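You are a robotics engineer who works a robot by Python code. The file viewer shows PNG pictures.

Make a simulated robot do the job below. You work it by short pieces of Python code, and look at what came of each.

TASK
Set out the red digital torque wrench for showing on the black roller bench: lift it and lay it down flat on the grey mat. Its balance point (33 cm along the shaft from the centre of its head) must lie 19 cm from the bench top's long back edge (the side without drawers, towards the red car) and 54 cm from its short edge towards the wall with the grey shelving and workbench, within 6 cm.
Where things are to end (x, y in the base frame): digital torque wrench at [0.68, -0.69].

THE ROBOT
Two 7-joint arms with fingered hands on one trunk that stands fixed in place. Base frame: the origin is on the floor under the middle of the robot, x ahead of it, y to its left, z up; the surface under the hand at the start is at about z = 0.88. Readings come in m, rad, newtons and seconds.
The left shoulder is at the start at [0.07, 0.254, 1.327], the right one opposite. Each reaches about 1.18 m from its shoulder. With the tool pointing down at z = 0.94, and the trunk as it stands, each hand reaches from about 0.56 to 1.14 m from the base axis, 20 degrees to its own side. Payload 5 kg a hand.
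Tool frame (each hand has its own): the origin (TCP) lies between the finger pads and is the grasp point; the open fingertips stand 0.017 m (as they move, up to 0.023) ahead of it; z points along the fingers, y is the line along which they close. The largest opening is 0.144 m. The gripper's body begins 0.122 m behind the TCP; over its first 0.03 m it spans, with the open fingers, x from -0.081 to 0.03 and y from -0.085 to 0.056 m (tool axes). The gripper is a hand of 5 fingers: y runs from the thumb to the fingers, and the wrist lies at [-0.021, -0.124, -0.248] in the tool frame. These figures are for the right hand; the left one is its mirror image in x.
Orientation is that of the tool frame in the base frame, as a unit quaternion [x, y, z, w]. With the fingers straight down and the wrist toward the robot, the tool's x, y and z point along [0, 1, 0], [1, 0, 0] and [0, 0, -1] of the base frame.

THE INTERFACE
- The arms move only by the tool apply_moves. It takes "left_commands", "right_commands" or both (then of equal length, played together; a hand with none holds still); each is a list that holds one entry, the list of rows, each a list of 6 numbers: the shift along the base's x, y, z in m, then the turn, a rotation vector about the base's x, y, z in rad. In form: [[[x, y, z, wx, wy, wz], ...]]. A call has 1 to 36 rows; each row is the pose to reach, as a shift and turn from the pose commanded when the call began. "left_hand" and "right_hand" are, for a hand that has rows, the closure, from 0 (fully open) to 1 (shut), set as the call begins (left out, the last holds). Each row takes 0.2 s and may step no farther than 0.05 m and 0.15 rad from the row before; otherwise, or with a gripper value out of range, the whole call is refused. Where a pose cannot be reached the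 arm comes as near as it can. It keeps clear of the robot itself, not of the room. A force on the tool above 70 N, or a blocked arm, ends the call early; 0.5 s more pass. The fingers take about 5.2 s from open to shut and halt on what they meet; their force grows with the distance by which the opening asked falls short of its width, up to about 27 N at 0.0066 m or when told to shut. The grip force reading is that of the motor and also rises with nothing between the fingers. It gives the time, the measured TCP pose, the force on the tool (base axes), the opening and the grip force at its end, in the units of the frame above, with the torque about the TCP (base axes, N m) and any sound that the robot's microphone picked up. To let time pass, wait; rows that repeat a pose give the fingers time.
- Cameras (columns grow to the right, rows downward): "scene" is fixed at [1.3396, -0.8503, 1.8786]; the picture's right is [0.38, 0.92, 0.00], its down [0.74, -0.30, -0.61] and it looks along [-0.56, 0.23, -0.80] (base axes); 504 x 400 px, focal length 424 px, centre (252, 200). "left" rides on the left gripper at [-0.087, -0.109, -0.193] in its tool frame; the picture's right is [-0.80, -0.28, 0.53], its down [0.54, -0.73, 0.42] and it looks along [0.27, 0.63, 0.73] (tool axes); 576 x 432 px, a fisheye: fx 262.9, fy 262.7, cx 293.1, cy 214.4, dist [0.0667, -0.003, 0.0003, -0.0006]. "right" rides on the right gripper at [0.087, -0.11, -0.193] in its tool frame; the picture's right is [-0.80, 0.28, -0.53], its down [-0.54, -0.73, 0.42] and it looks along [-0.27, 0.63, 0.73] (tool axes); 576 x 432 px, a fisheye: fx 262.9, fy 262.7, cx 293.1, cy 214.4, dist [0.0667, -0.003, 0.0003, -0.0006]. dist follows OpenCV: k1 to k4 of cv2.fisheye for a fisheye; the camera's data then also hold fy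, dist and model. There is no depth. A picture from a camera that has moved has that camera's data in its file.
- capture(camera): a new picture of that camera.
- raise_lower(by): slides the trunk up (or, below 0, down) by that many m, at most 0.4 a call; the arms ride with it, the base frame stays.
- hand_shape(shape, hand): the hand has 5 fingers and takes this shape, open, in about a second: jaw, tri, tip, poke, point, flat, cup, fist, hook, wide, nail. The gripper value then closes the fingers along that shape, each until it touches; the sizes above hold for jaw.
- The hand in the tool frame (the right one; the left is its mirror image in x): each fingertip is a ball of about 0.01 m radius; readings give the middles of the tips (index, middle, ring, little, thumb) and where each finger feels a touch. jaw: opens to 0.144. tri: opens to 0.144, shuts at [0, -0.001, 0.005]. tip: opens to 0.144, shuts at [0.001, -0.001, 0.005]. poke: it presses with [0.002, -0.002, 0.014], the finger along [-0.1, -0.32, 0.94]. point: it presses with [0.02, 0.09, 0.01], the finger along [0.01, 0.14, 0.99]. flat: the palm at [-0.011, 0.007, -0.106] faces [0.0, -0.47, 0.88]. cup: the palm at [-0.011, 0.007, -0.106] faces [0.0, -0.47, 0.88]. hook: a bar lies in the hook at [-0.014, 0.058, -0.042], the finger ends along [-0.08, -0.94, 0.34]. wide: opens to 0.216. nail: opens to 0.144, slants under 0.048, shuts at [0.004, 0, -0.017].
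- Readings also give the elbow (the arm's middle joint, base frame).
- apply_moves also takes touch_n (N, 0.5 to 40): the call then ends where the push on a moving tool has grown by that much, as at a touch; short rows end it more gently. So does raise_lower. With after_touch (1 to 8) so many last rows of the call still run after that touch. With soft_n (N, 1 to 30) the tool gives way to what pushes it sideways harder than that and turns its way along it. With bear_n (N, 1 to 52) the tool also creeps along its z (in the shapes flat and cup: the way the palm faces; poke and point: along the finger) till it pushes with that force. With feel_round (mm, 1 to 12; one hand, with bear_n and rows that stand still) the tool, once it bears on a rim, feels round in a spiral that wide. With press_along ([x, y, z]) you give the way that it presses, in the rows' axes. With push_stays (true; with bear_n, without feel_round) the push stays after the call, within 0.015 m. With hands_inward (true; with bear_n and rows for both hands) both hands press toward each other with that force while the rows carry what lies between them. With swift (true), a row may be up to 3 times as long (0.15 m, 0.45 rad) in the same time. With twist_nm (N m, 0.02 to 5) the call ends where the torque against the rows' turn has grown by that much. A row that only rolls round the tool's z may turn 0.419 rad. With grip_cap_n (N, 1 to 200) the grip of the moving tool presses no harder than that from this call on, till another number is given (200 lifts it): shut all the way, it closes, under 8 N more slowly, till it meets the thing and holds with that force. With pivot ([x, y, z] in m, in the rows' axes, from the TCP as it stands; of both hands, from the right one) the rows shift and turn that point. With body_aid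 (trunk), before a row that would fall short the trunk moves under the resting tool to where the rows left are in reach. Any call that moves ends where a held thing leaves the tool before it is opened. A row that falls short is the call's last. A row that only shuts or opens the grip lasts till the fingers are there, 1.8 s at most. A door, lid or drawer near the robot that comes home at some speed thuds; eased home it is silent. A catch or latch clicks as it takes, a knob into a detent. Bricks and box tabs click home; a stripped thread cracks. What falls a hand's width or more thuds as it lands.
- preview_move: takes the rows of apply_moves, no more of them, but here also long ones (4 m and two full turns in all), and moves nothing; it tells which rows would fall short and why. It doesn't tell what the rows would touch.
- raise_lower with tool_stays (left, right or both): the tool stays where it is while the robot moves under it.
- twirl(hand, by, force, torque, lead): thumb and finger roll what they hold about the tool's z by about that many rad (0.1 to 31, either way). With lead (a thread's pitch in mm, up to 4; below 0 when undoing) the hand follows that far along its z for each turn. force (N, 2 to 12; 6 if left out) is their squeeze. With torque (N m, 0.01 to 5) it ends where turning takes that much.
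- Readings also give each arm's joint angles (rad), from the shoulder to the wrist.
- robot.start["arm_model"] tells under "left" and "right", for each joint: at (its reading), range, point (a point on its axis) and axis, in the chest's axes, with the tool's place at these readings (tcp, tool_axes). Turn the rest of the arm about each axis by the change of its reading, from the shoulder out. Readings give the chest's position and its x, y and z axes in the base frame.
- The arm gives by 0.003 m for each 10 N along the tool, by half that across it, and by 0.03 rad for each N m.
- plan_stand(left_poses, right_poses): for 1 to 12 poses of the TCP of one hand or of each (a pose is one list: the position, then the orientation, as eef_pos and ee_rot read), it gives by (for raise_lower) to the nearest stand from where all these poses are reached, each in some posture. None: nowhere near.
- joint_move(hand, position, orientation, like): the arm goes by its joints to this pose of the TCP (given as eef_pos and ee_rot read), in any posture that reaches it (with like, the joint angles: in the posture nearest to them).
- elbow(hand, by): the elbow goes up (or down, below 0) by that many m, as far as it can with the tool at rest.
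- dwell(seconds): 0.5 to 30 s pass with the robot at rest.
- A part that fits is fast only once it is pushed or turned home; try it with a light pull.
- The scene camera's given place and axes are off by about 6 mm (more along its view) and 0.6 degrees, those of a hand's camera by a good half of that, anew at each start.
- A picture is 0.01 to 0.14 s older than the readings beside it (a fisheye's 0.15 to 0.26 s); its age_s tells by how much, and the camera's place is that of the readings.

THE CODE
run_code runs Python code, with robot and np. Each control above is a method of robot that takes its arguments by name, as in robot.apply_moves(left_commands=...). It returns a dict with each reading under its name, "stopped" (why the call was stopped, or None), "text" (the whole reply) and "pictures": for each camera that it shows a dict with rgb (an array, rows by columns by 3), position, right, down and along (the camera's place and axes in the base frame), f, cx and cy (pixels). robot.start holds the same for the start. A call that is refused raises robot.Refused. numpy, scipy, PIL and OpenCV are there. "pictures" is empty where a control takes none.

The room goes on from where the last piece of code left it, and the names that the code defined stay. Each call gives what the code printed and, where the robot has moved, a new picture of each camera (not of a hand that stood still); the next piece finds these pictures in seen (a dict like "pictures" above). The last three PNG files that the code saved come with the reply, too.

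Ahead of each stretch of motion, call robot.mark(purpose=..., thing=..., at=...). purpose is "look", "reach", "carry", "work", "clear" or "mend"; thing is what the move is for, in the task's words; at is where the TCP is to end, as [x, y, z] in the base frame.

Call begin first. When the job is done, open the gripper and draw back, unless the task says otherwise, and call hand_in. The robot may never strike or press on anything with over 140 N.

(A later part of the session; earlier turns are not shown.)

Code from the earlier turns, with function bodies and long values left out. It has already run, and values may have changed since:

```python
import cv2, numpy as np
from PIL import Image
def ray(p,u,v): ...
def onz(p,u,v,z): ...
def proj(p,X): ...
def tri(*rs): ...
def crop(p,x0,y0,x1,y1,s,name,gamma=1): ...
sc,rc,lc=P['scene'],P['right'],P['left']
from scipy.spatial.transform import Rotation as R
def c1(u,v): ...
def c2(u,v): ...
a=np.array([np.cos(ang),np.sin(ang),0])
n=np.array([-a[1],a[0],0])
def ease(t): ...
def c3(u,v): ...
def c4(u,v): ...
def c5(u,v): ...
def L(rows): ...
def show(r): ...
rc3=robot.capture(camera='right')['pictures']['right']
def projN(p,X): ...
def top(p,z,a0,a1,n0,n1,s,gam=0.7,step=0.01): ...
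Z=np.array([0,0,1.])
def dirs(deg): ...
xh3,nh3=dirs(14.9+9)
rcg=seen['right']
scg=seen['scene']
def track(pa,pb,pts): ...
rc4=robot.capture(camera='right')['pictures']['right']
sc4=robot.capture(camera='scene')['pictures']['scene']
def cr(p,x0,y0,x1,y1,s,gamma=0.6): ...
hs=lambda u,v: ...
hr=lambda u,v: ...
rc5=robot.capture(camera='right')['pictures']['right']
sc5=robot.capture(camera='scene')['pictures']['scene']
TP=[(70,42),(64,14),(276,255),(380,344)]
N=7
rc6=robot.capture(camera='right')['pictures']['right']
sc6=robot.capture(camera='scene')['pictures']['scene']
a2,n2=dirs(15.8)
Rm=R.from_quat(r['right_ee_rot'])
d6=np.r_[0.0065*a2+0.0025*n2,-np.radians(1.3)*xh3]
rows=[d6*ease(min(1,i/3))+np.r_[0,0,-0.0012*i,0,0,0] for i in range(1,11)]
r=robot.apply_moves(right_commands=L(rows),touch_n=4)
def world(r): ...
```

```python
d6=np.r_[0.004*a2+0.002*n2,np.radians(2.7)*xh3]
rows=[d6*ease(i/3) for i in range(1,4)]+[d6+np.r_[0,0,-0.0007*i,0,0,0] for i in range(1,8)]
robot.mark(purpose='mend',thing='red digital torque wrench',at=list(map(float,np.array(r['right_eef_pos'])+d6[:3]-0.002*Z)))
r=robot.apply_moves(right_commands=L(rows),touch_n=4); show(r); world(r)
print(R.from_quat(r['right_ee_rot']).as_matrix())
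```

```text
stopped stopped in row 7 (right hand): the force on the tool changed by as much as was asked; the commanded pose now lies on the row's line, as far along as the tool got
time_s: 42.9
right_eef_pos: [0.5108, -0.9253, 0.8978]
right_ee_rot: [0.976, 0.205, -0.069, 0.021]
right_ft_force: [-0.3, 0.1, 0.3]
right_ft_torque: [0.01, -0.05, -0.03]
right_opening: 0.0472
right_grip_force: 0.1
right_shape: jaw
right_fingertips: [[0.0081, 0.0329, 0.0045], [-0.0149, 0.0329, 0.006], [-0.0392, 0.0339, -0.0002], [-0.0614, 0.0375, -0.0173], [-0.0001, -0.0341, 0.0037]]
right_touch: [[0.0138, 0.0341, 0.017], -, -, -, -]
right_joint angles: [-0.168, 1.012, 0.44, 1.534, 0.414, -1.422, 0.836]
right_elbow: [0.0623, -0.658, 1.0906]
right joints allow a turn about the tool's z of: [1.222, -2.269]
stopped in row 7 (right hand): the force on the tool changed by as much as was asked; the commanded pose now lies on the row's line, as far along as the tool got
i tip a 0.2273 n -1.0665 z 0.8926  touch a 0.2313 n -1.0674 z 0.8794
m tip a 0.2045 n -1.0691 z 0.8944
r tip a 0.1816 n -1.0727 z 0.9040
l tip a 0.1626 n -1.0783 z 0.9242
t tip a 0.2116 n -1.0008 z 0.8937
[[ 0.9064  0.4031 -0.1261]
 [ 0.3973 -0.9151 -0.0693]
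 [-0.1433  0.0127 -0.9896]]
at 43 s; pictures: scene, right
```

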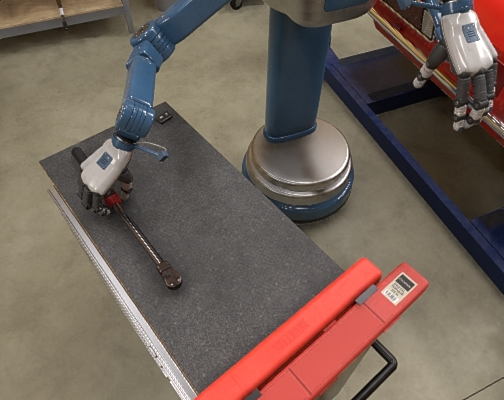

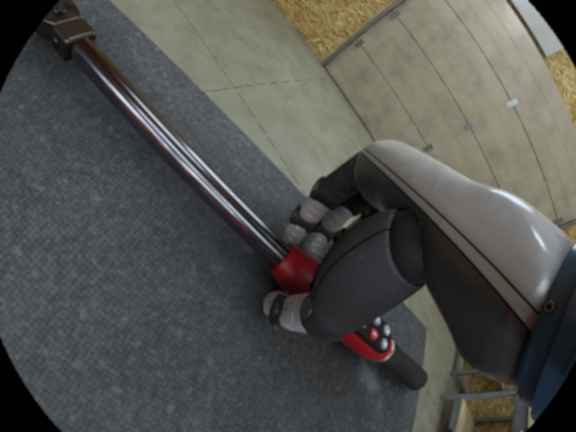

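```python
r=robot.apply_moves(right_commands=L([np.zeros(6)]),right_hand=1.0); show(r); world(r)
rcg=robot.capture(camera='right')['pictures']['right']; scg=robot.capture(camera='scene')['pictures']['scene']
Image.fromarray(np.vstack([top(p,0.904,0.06,0.36,-1.0,-1.08,0.0002) for p in (rc6,rcg)])).save('t1.png')
```

```text
stopped None
time_s: 44.8
right_eef_pos: [0.5109, -0.9244, 0.8996]
right_ee_rot: [0.976, 0.204, -0.067, 0.024]
right_ft_force: [-0.5, -2.7, 2.8]
right_mean force: [0.82, -2.11, 2.39]
right_ft_torque: [-0.17, -0.13, -0.03]
right_opening: 0.0266
right_grip_force: 26.9
right_shape: jaw
right_fingertips: [[0.0083, 0.0208, 0.0064], [-0.0157, 0.0254, 0.0051], [-0.0391, 0.0239, -0.0003], [-0.0595, 0.0209, -0.0169], [0.0012, -0.0272, 0.0041]]
right_touch: [[0.0099, 0.0175, 0.0094], [-0.0158, 0.0182, 0.0038], [-0.0375, 0.0152, 0.0002], -, [-0.0024, -0.0195, 0.0035]]
right_joint angles: [-0.171, 1.011, 0.442, 1.539, 0.407, -1.419, 0.84]
right_elbow: [0.0591, -0.6586, 1.0894]
right joints allow a turn about the tool's z of: [1.222, -2.269]
i tip a 0.2262 n -1.0537 z 0.8925  touch a 0.2270 n -1.0504 z 0.8892
m tip a 0.2033 n -1.0609 z 0.8973  touch a 0.2025 n -1.0537 z 0.8984
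r tip a 0.1808 n -1.0618 z 0.9059  touch a 0.1813 n -1.0530 z 0.9050
l tip a 0.1627 n -1.0605 z 0.9251
t tip a 0.2140 n -1.0068 z 0.8948  touch a 0.2114 n -1.0148 z 0.8961
at 45 s; pictures: scene, right, t1.png
```

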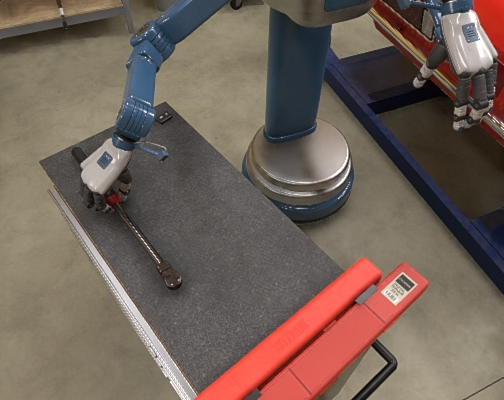

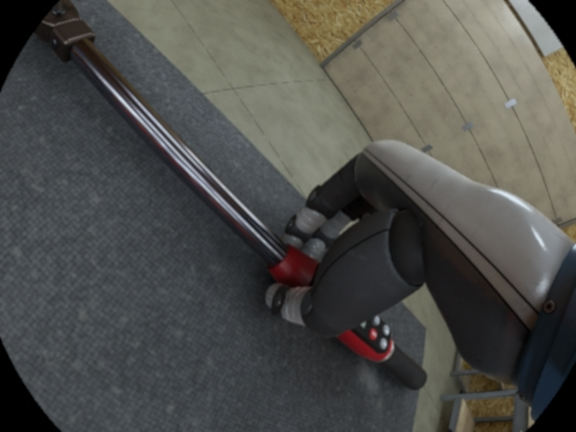

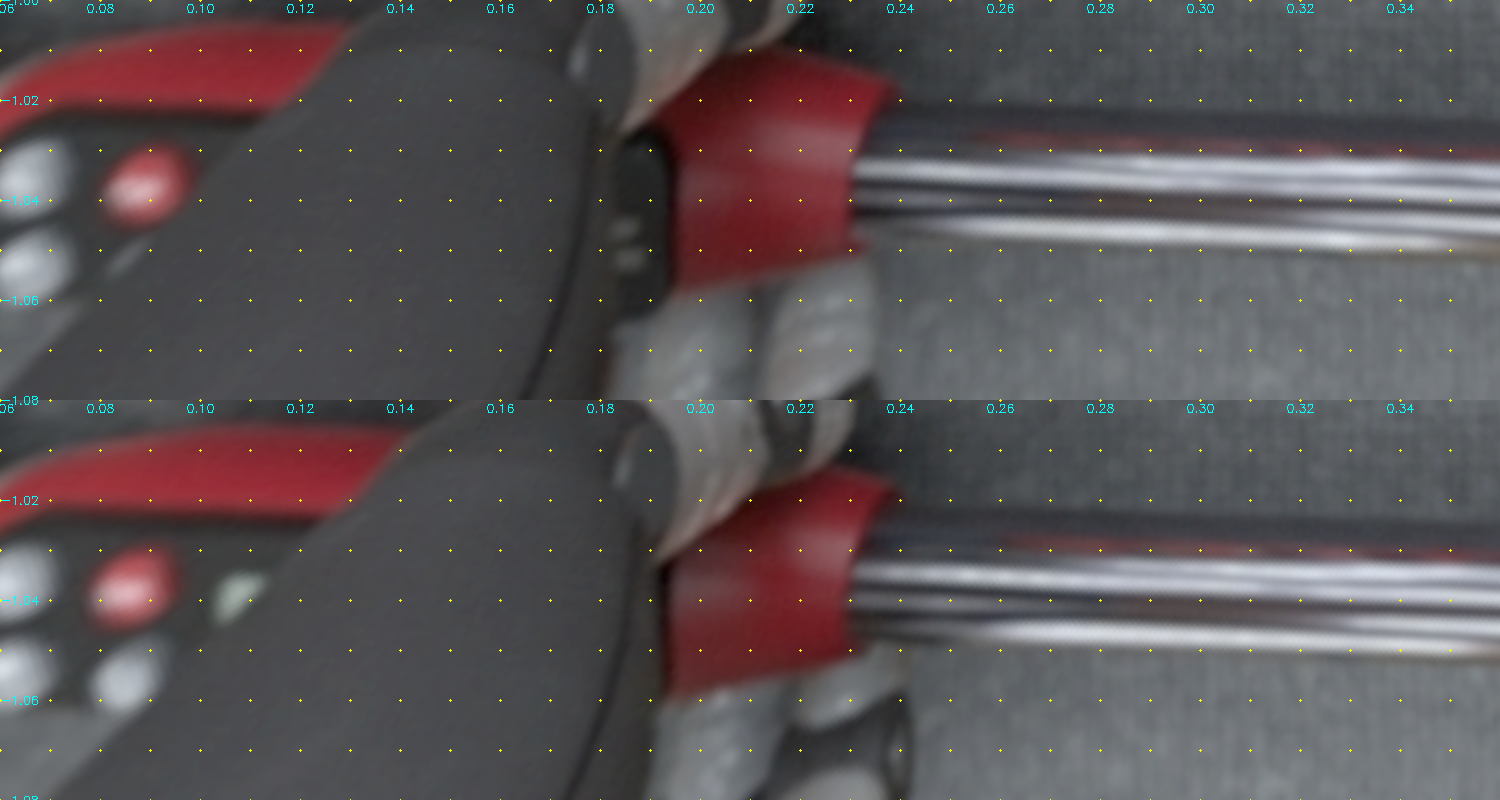

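```python
pg=np.array(r['right_eef_pos'])
robot.mark(purpose='carry',thing='red digital torque wrench',at=list(map(float,pg+[0,0,0.022])))
N=7
r=robot.apply_moves(right_commands=L([[0,0,0.026*ease(i/N),0,0,0] for i in range(1,N+1)])); show(r); world(r)
rc4=robot.capture(camera='right')['pictures']['right']; sc4=robot.capture(camera='scene')['pictures']['scene']
Image.fromarray(np.hstack([cr(rcg,35,0,115,80,10),cr(rc4,35,0,115,80,10)])).save('c3.png')
Image.fromarray(np.hstack([cr(scg,145,252,185,297,20),cr(sc4,145,252,185,297,20)])).save('c4.png')
```

```text
stopped None
time_s: 47.2
right_eef_pos: [0.5113, -0.9237, 0.9244]
right_ee_rot: [0.976, 0.205, -0.066, 0.017]
right_ft_force: [-0.2, -0.2, -15.4]
right_ft_torque: [-0.01, 0.18, 0.03]
right_opening: 0.0254
right_grip_force: 26.8
right_shape: jaw
right_fingertips: [[0.0083, 0.0208, 0.0064], [-0.0157, 0.0254, 0.0051], [-0.0389, 0.0211, -0.0003], [-0.0592, 0.0194, -0.0172], [0.0025, -0.027, 0.0044]]
right_touch: [[0.0078, 0.0156, 0.0036], [-0.0157, 0.0168, 0.0041], [-0.0384, 0.0148, 0.0004], -, [-0.001, -0.0198, 0.003]]
right_joint angles: [-0.169, 1.028, 0.476, 1.567, 0.433, -1.47, 0.822]
right_elbow: [0.0623, -0.6649, 1.0961]
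right joints allow a turn about the tool's z of: [1.047, -2.269]
i tip a 0.2268 n -1.0531 z 0.9171  touch a 0.2261 n -1.0479 z 0.9199
m tip a 0.2039 n -1.0603 z 0.9216  touch a 0.2030 n -1.0518 z 0.9226
r tip a 0.1813 n -1.0586 z 0.9301  touch a 0.1810 n -1.0523 z 0.9293
l tip a 0.1634 n -1.0588 z 0.9496
t tip a 0.2158 n -1.0062 z 0.9195  touch a 0.2134 n -1.0137 z 0.9214
at 47 s; pictures: scene, right, c3.png, c4.png
```

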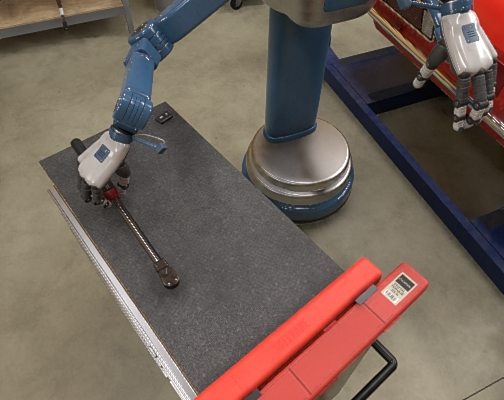

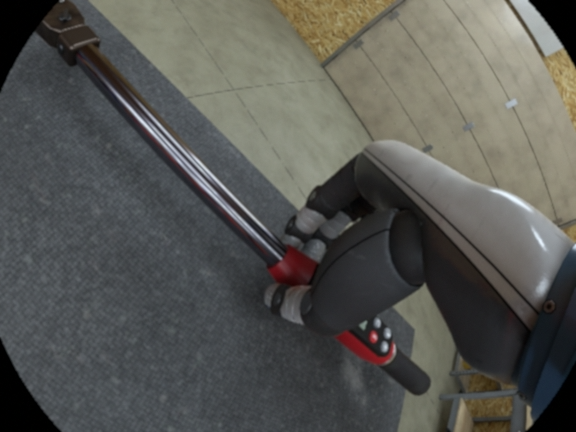

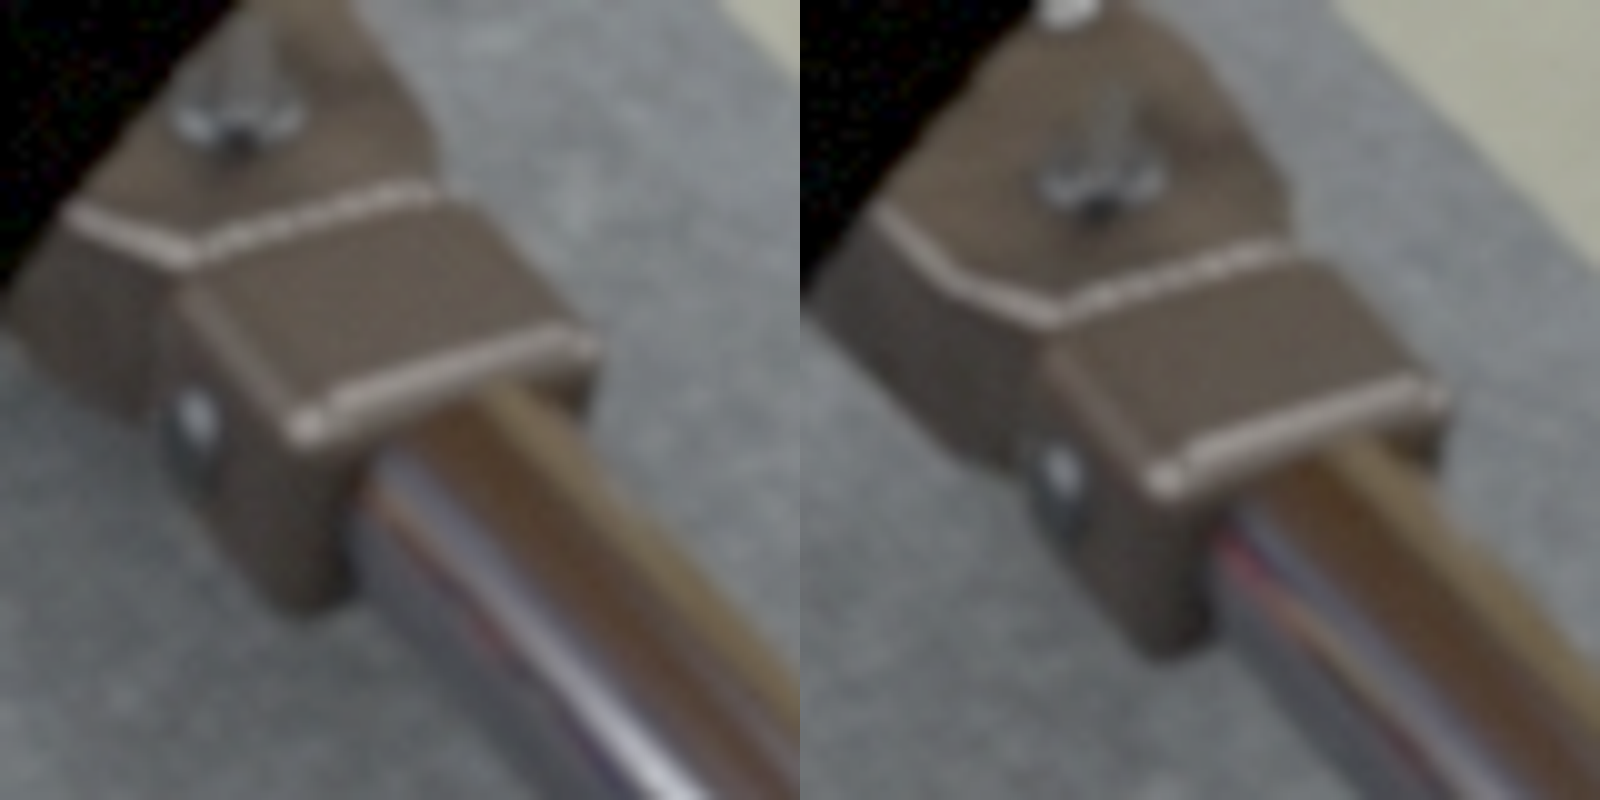

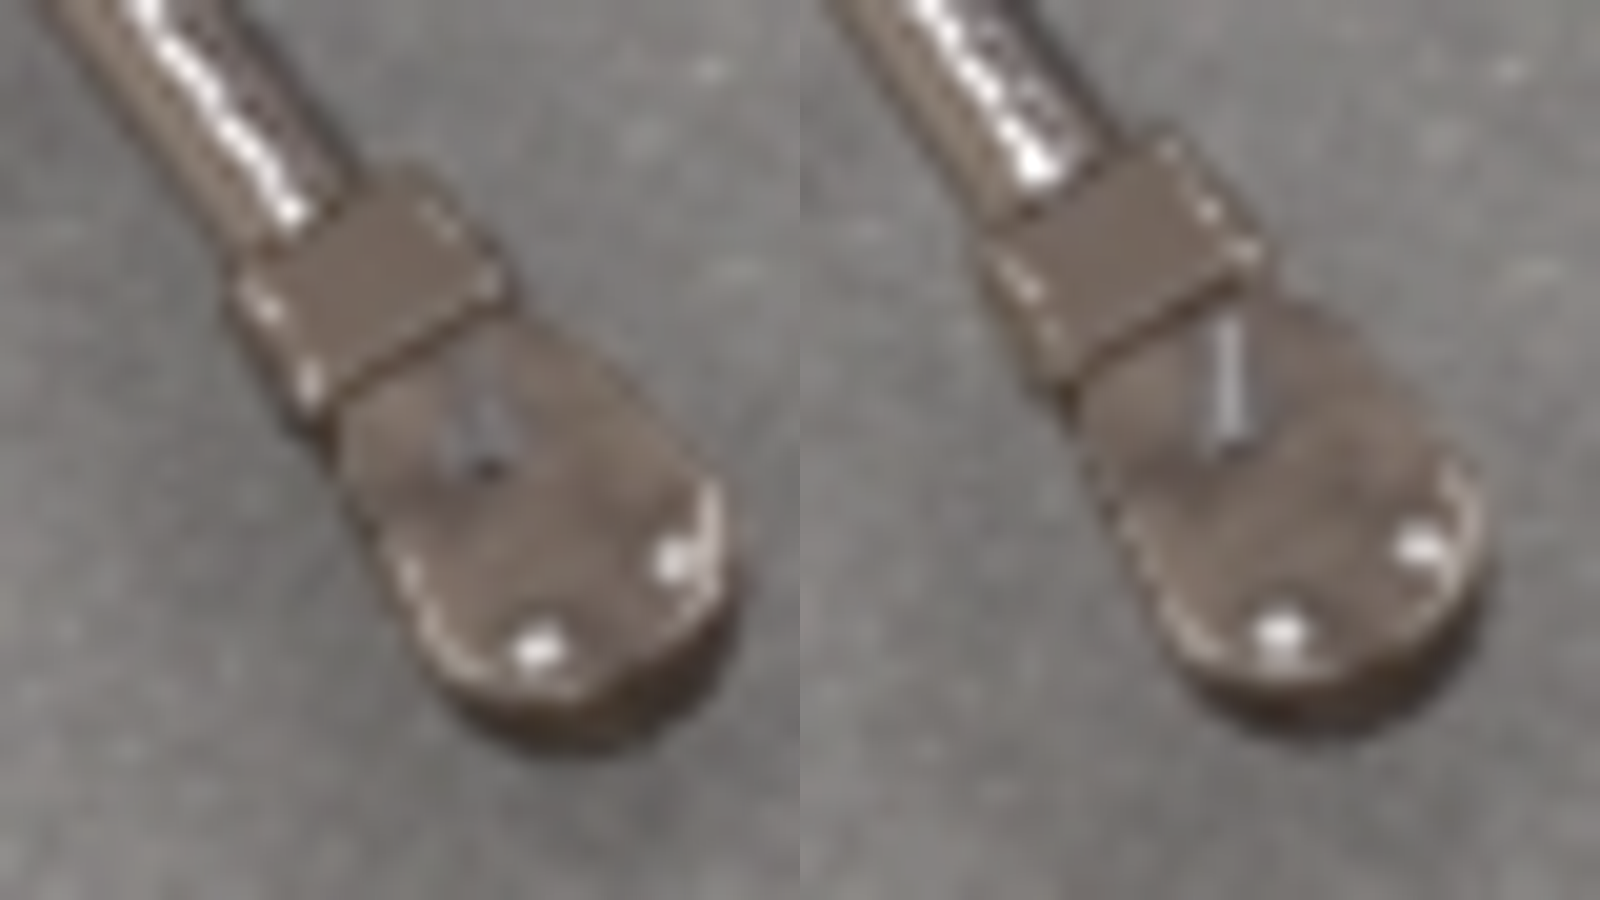

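```python
A=tri(ray(scg,*hs(372,280)),ray(rcg,*hr(388,305)))[0]; B=tri(ray(sc4,*hs(323,256)),ray(rc4,*hr(445,358)))[0]
print(A,B,B-A, rc4['position']-rcg['position'])
r2=robot.dwell(seconds=0.5); show(r2)
rc5=robot.capture(camera='right')['pictures']['right']; sc5=robot.capture(camera='scene')['pictures']['scene']
TP=[(71,47),(65,18),(285,255),(381,345)]
print(track(rc4,rc5,TP)); print(track(sc4,sc5,[(170,280),(161,264),(75,143)]))
```

```text
[ 0.7763 -0.8539  0.9214] [ 0.7804 -0.8587  0.9377] [ 0.004  -0.0048  0.0164] [ 0.0002 -0.0007  0.0265]
stopped None
time_s: 47.7
right_eef_pos: [0.5114, -0.9237, 0.9245]
right_ee_rot: [0.976, 0.205, -0.066, 0.017]
right_ft_force: [0.4, 0.4, -14.6]
right_mean force: [0.23, -0.05, -14.1]
right_ft_torque: [-0.04, 0.14, -0.01]
right_opening: 0.0255
right_grip_force: 26.7
right_shape: jaw
right_fingertips: [[0.0083, 0.0208, 0.0064], [-0.0157, 0.0254, 0.0051], [-0.039, 0.0224, 0.0002], [-0.0592, 0.0194, -0.0172], [0.0025, -0.027, 0.0044]]
right_touch: [[0.0085, 0.015, 0.0046], [-0.0163, 0.0167, 0.0044], [-0.0377, 0.0136, 0.0014], -, [-0.0007, -0.0194, 0.0044]]
right_joint angles: [-0.169, 1.028, 0.475, 1.567, 0.433, -1.47, 0.82]
right_elbow: [0.0623, -0.6649, 1.0961]
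[[-1.4036  0.4275]
 [-0.896   0.3155]
 [ 0.3522  0.1832]
 [ 0.0366 -0.2948]]
[[ 0.3688 -0.5253]
 [ 0.2955 -0.4198]
 [-0.3311  0.2507]]
at 48 s; pictures: scene
```

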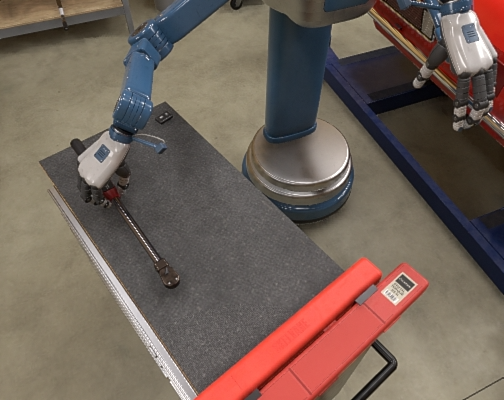

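```python
Image.fromarray(np.hstack([top(p,0.88,0.68,0.92,-0.62,-1.16,0.0005,step=0.02) for p in (rc,lc,sc)])).save('t1.png')
for uv in [(415,330),(405,400)]: X=onz(rc5,*uv,0.88); print('short edge',X@a,X@n)
T=np.array([0.68,-0.69,0]); print(T@a,T@n)
```

```text
short edge -0.09856991466472305 -1.138412499656868
short edge -0.10288680183828397 -1.010738312628311
0.44705142565257483 -0.8594446013688145
at 48 s; pictures: t1.png
```

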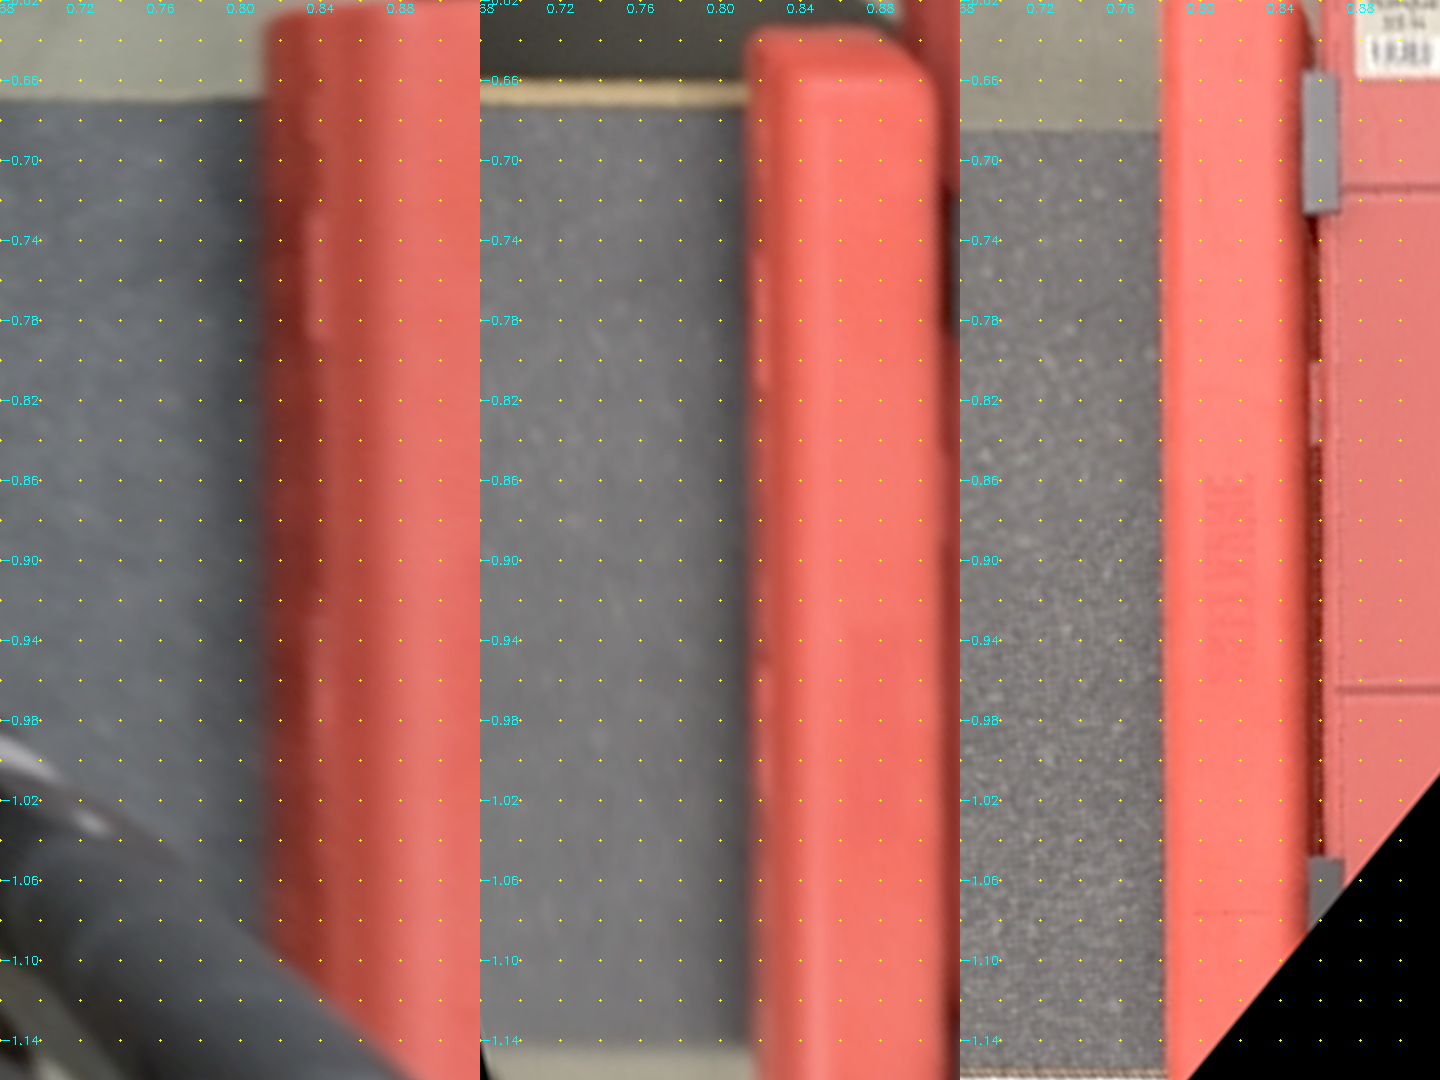

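```python
p=np.array(r2['right_eef_pos']); goal=0.432*a-0.86*n+0.92*Z
P1=p+0.062*Z; P2=goal+0.062*Z
w=np.radians(1.5)*Z-np.radians(1.5)*n2
N=20; rows=[]
for i in range(1,N+1):
    s=ease(i/N); q=(1-s)**3*p+3*s*(1-s)**2*P1+3*s*s*(1-s)*P2+s**3*goal
    rows.append(np.r_[q-p,w*s])
pv=robot.preview_move(right_commands=L(rows))['text']; print(pv,goal)
if pv.startswith('every row'):
    robot.mark(purpose='carry',thing='red digital torque wrench',at=[float(goal[0]),float(goal[1]),0.901])
    r=robot.apply_moves(right_commands=L(rows)); show(r); world(r)
```

```text
every row is in reach
right fingertips at the last pose, as now bent (base frame): [[0.682, -0.711, 0.913], [0.662, -0.725, 0.918], [0.64, -0.731, 0.925], [0.622, -0.737, 0.944], [0.656, -0.67, 0.916]] [ 0.6658 -0.695   0.92  ]
stopped None
time_s: 52.3
right_eef_pos: [0.6665, -0.6956, 0.9208]
right_ee_rot: [0.974, 0.22, -0.054, 0.019]
right_ft_force: [-0.2, -0.4, -15.0]
right_ft_torque: [-0.05, 0.1, 0.02]
right_opening: 0.0254
right_grip_force: 27.1
right_shape: jaw
right_fingertips: [[0.0083, 0.0208, 0.0064], [-0.0157, 0.0254, 0.0051], [-0.039, 0.0224, 0.0002], [-0.0592, 0.0194, -0.0172], [0.0002, -0.0268, 0.0037]]
right_touch: [[0.0081, 0.0148, 0.0035], [-0.0158, 0.0172, 0.0048], [-0.0385, 0.0141, 0.0013], -, [-0.0017, -0.0198, 0.0029]]
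right_joint angles: [0.316, 0.895, -0.098, 1.709, 0.265, -1.744, 1.096]
right_elbow: [0.1955, -0.6167, 1.0561]
right joints allow a turn about the tool's z of: [0.524, -3.84]
i tip a 0.4430 n -0.8804 z 0.9138  touch a 0.4422 n -0.8744 z 0.9166
m tip a 0.4202 n -0.8884 z 0.9179  touch a 0.4190 n -0.8803 z 0.9181
r tip a 0.3974 n -0.8886 z 0.9253  touch a 0.3966 n -0.8803 z 0.9241
l tip a 0.3790 n -0.8880 z 0.9449
t tip a 0.4284 n -0.8344 z 0.9167  touch a 0.4276 n -0.8416 z 0.9178
at 52 s; pictures: scene, right
```

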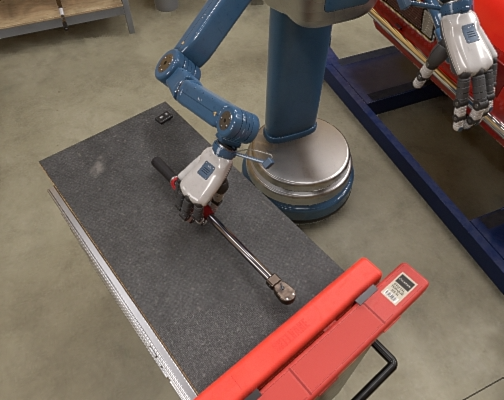

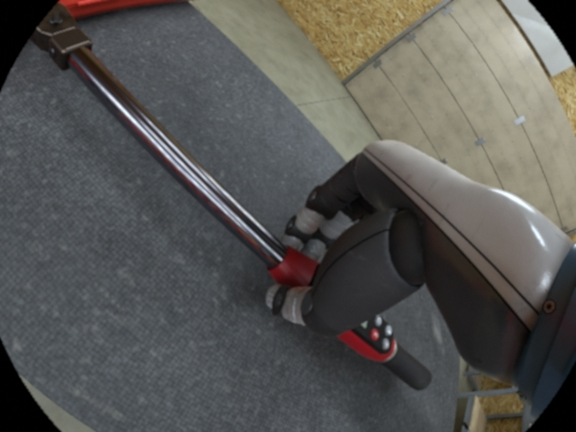

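```python
zs=[0.003,0.007,0.011,0.014,0.016,0.018,0.0195,0.021,0.0225,0.024,0.0255,0.027]
r=robot.apply_moves(right_commands=L([[0,0,-z,0,0,0] for z in zs]),touch_n=12); show(r)
if r['right_ft_force'][2]>-9 and r['right_eef_pos'][2]<0.906:
    robot.mark(purpose='clear',thing='red digital torque wrench',at=list(map(float,r['right_eef_pos'])))
    r=robot.apply_moves(right_commands=L([np.zeros(6)]),right_hand=0.55); show(r); world(r)
```

```text
stopped stopped in row 12 (right hand): the force on the tool changed by as much as was asked; the commanded pose now lies on the row's line, as far along as the tool got
time_s: 55.5
right_eef_pos: [0.6671, -0.6959, 0.9003]
right_ee_rot: [0.974, 0.22, -0.054, 0.019]
right_ft_force: [1.9, -1.1, -9.7]
right_ft_torque: [-0.04, 0.08, 0.02]
right_opening: 0.0242
right_grip_force: 27.7
right_shape: jaw
right_fingertips: [[0.0083, 0.0208, 0.0064], [-0.0146, 0.0242, 0.0063], [-0.039, 0.0224, 0.0002], [-0.0592, 0.0194, -0.0172], [0.0002, -0.0268, 0.0037]]
right_touch: [[0.008, 0.0147, 0.0031], [-0.0163, 0.0167, 0.0051], [-0.0381, 0.0149, 0.0006], -, [-0.0021, -0.0198, 0.0033]]
right_joint angles: [0.298, 0.881, -0.101, 1.689, 0.248, -1.712, 1.103]
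right_elbow: [0.1907, -0.6109, 1.0517]
right joints allow a turn about the tool's z of: [0.524, -3.84]
stopped in row 12 (right hand): the force on the tool changed by as much as was asked; the commanded pose now lies on the row's line, as far along as the tool got
at 55 s; pictures: scene, right
```

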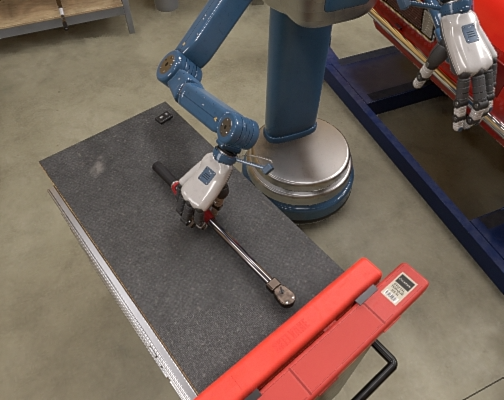

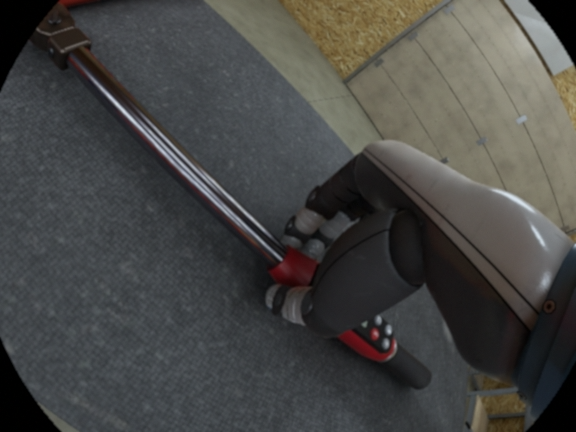

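```python
p=np.array(r['right_eef_pos']); end=np.array([0.60,-0.70,1.10])
robot.mark(purpose='clear',thing='red digital torque wrench',at=list(map(float,end)))
r=robot.apply_moves(right_commands=L([np.zeros(6)]),right_hand=0.55); show(r)
if r['right_opening']>0.055:
    ctrl=p+0.16*Z; N=9; rows=[]
    for i in range(1,N+1):
        s=ease(i/N); q=(1-s)**2*p+2*s*(1-s)*ctrl+s*s*end; rows.append(np.r_[q-p,0,0,0])
    r=robot.apply_moves(right_commands=L(rows)); show(r)
rc7=robot.capture(camera='right')['pictures']['right']; sc7=robot.capture(camera='scene')['pictures']['scene']; lc7=robot.capture(camera='left')['pictures']['left']
Image.fromarray(np.vstack([top(p_,0.91,0.1,0.86,-0.78,-0.94,0.0005,step=0.02) for p_ in (rc7,lc7,sc7)])).save('t2.png')
crop(sc7,30,80,440,400,3,'c1.png',0.8)
```

```text
stopped None
time_s: 58.2
right_eef_pos: [0.667, -0.696, 0.9]
right_ee_rot: [0.974, 0.219, -0.052, 0.019]
right_ft_force: [-0.2, -0.9, 0.4]
right_mean force: [0.36, -0.08, -1.64]
right_ft_torque: [-0.02, 0.03, -0.01]
right_opening: 0.0641
right_grip_force: 0.0
right_shape: jaw
right_fingertips: [[0.008, 0.0412, 0.0063], [-0.0153, 0.0427, 0.0054], [-0.0387, 0.0432, 0.0001], [-0.06, 0.0455, -0.0165], [0.0002, -0.044, 0.0039]]
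right_joint angles: [0.297, 0.88, -0.099, 1.686, 0.248, -1.707, 1.103]
right_elbow: [0.1911, -0.6121, 1.0487]
right joints allow a turn about the tool's z of: [0.524, -3.84]
stopped None
time_s: 60.5
right_eef_pos: [0.6013, -0.6984, 1.099]
right_ee_rot: [0.974, 0.218, -0.053, 0.019]
right_ft_force: [0.2, 0.8, -0.1]
right_ft_torque: [0.02, -0.02, 0.02]
right_opening: 0.0641
right_grip_force: 0.1
right_shape: jaw
right_fingertips: [[0.008, 0.0412, 0.0063], [-0.0153, 0.0427, 0.0054], [-0.0387, 0.0432, 0.0001], [-0.06, 0.0455, -0.0165], [0.0002, -0.044, 0.0039]]
right_joint angles: [0.368, 1.07, 0.056, 1.92, 0.466, -2.018, 1.04]
right_elbow: [0.1842, -0.666, 1.1306]
right joints allow a turn about the tool's z of: [0.175, -2.793]
at 60 s; pictures: scene, right, t2.png, c1.png
```

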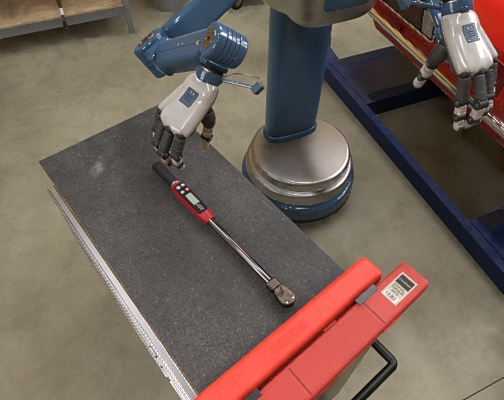

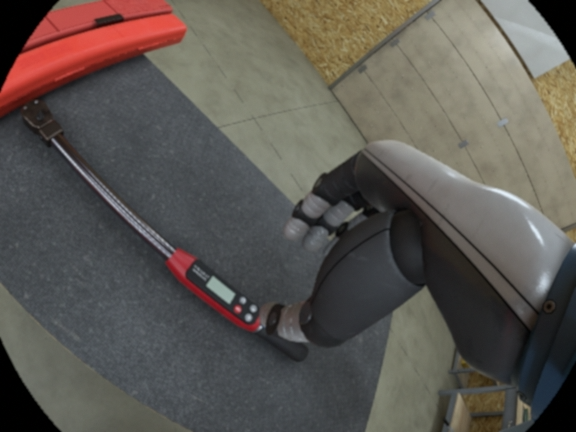

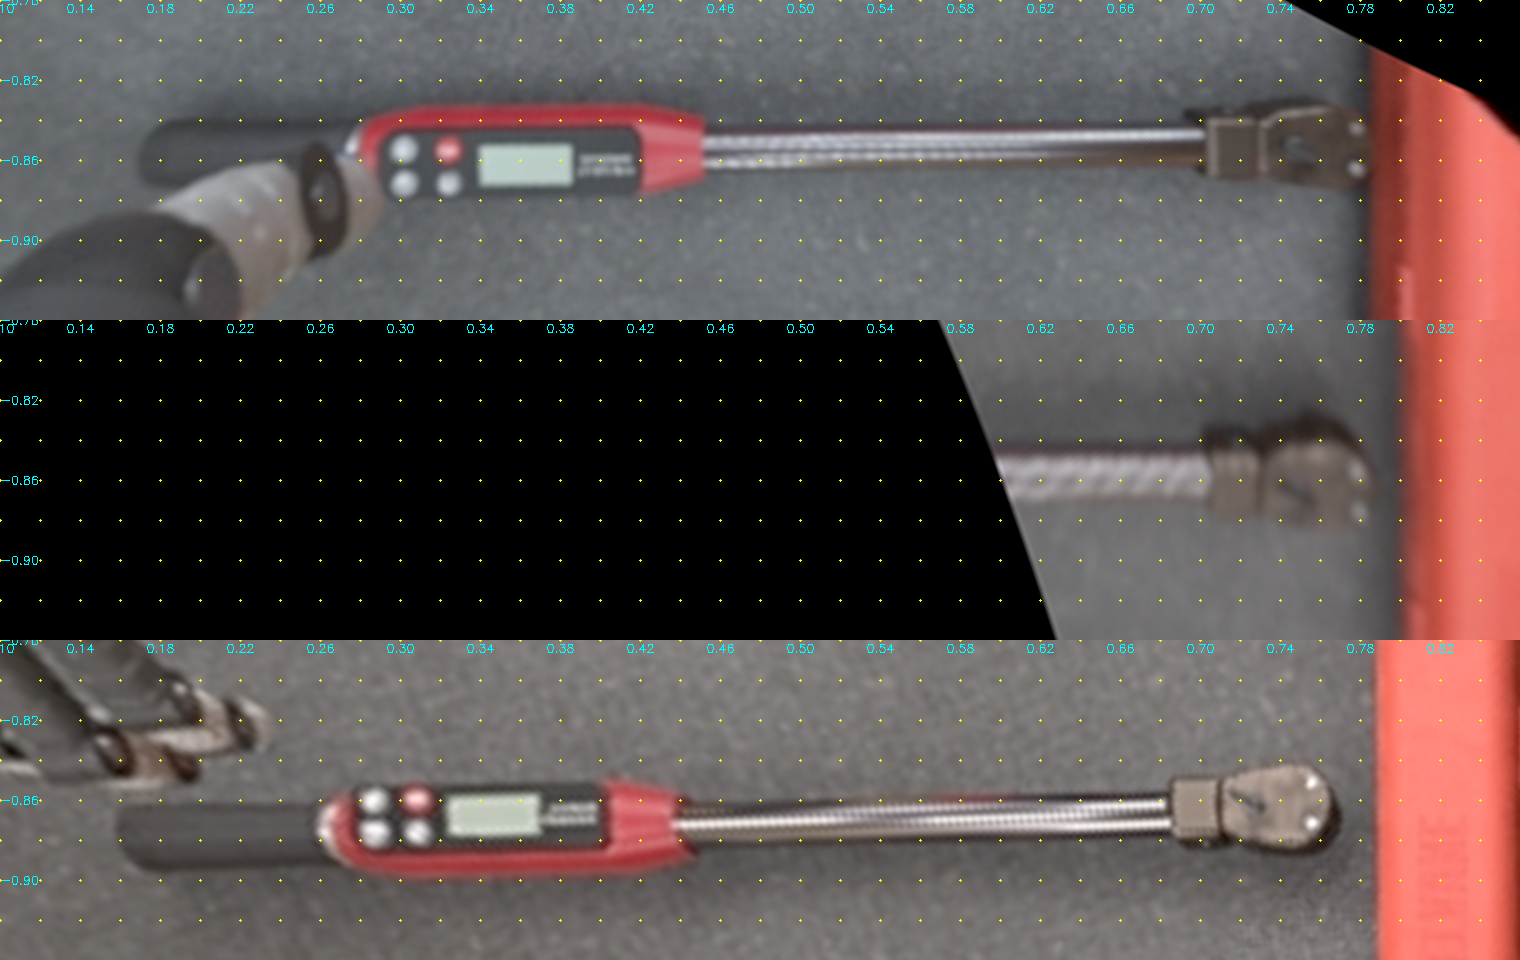

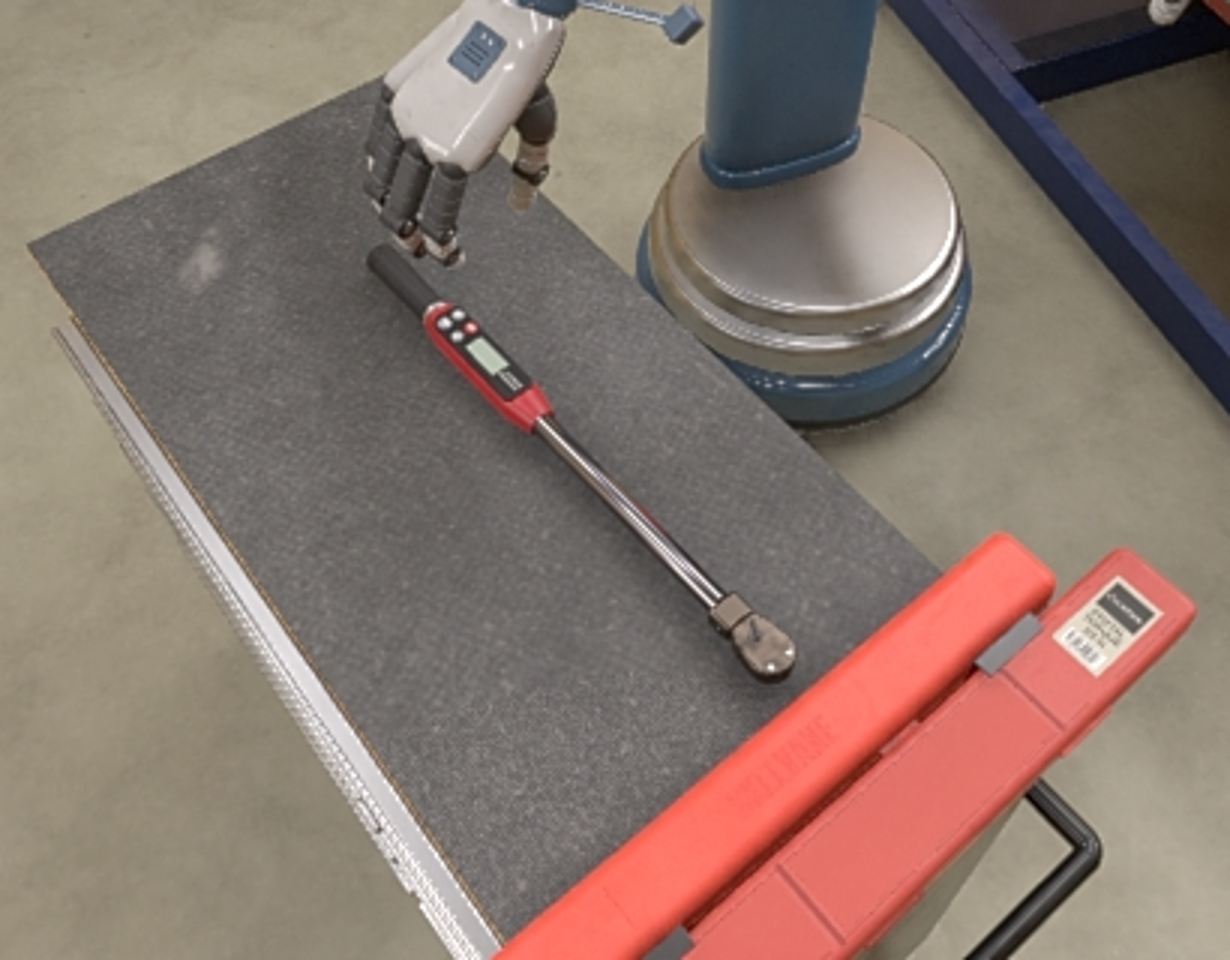

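Request:
hand_in()

```text
Handed in.
```

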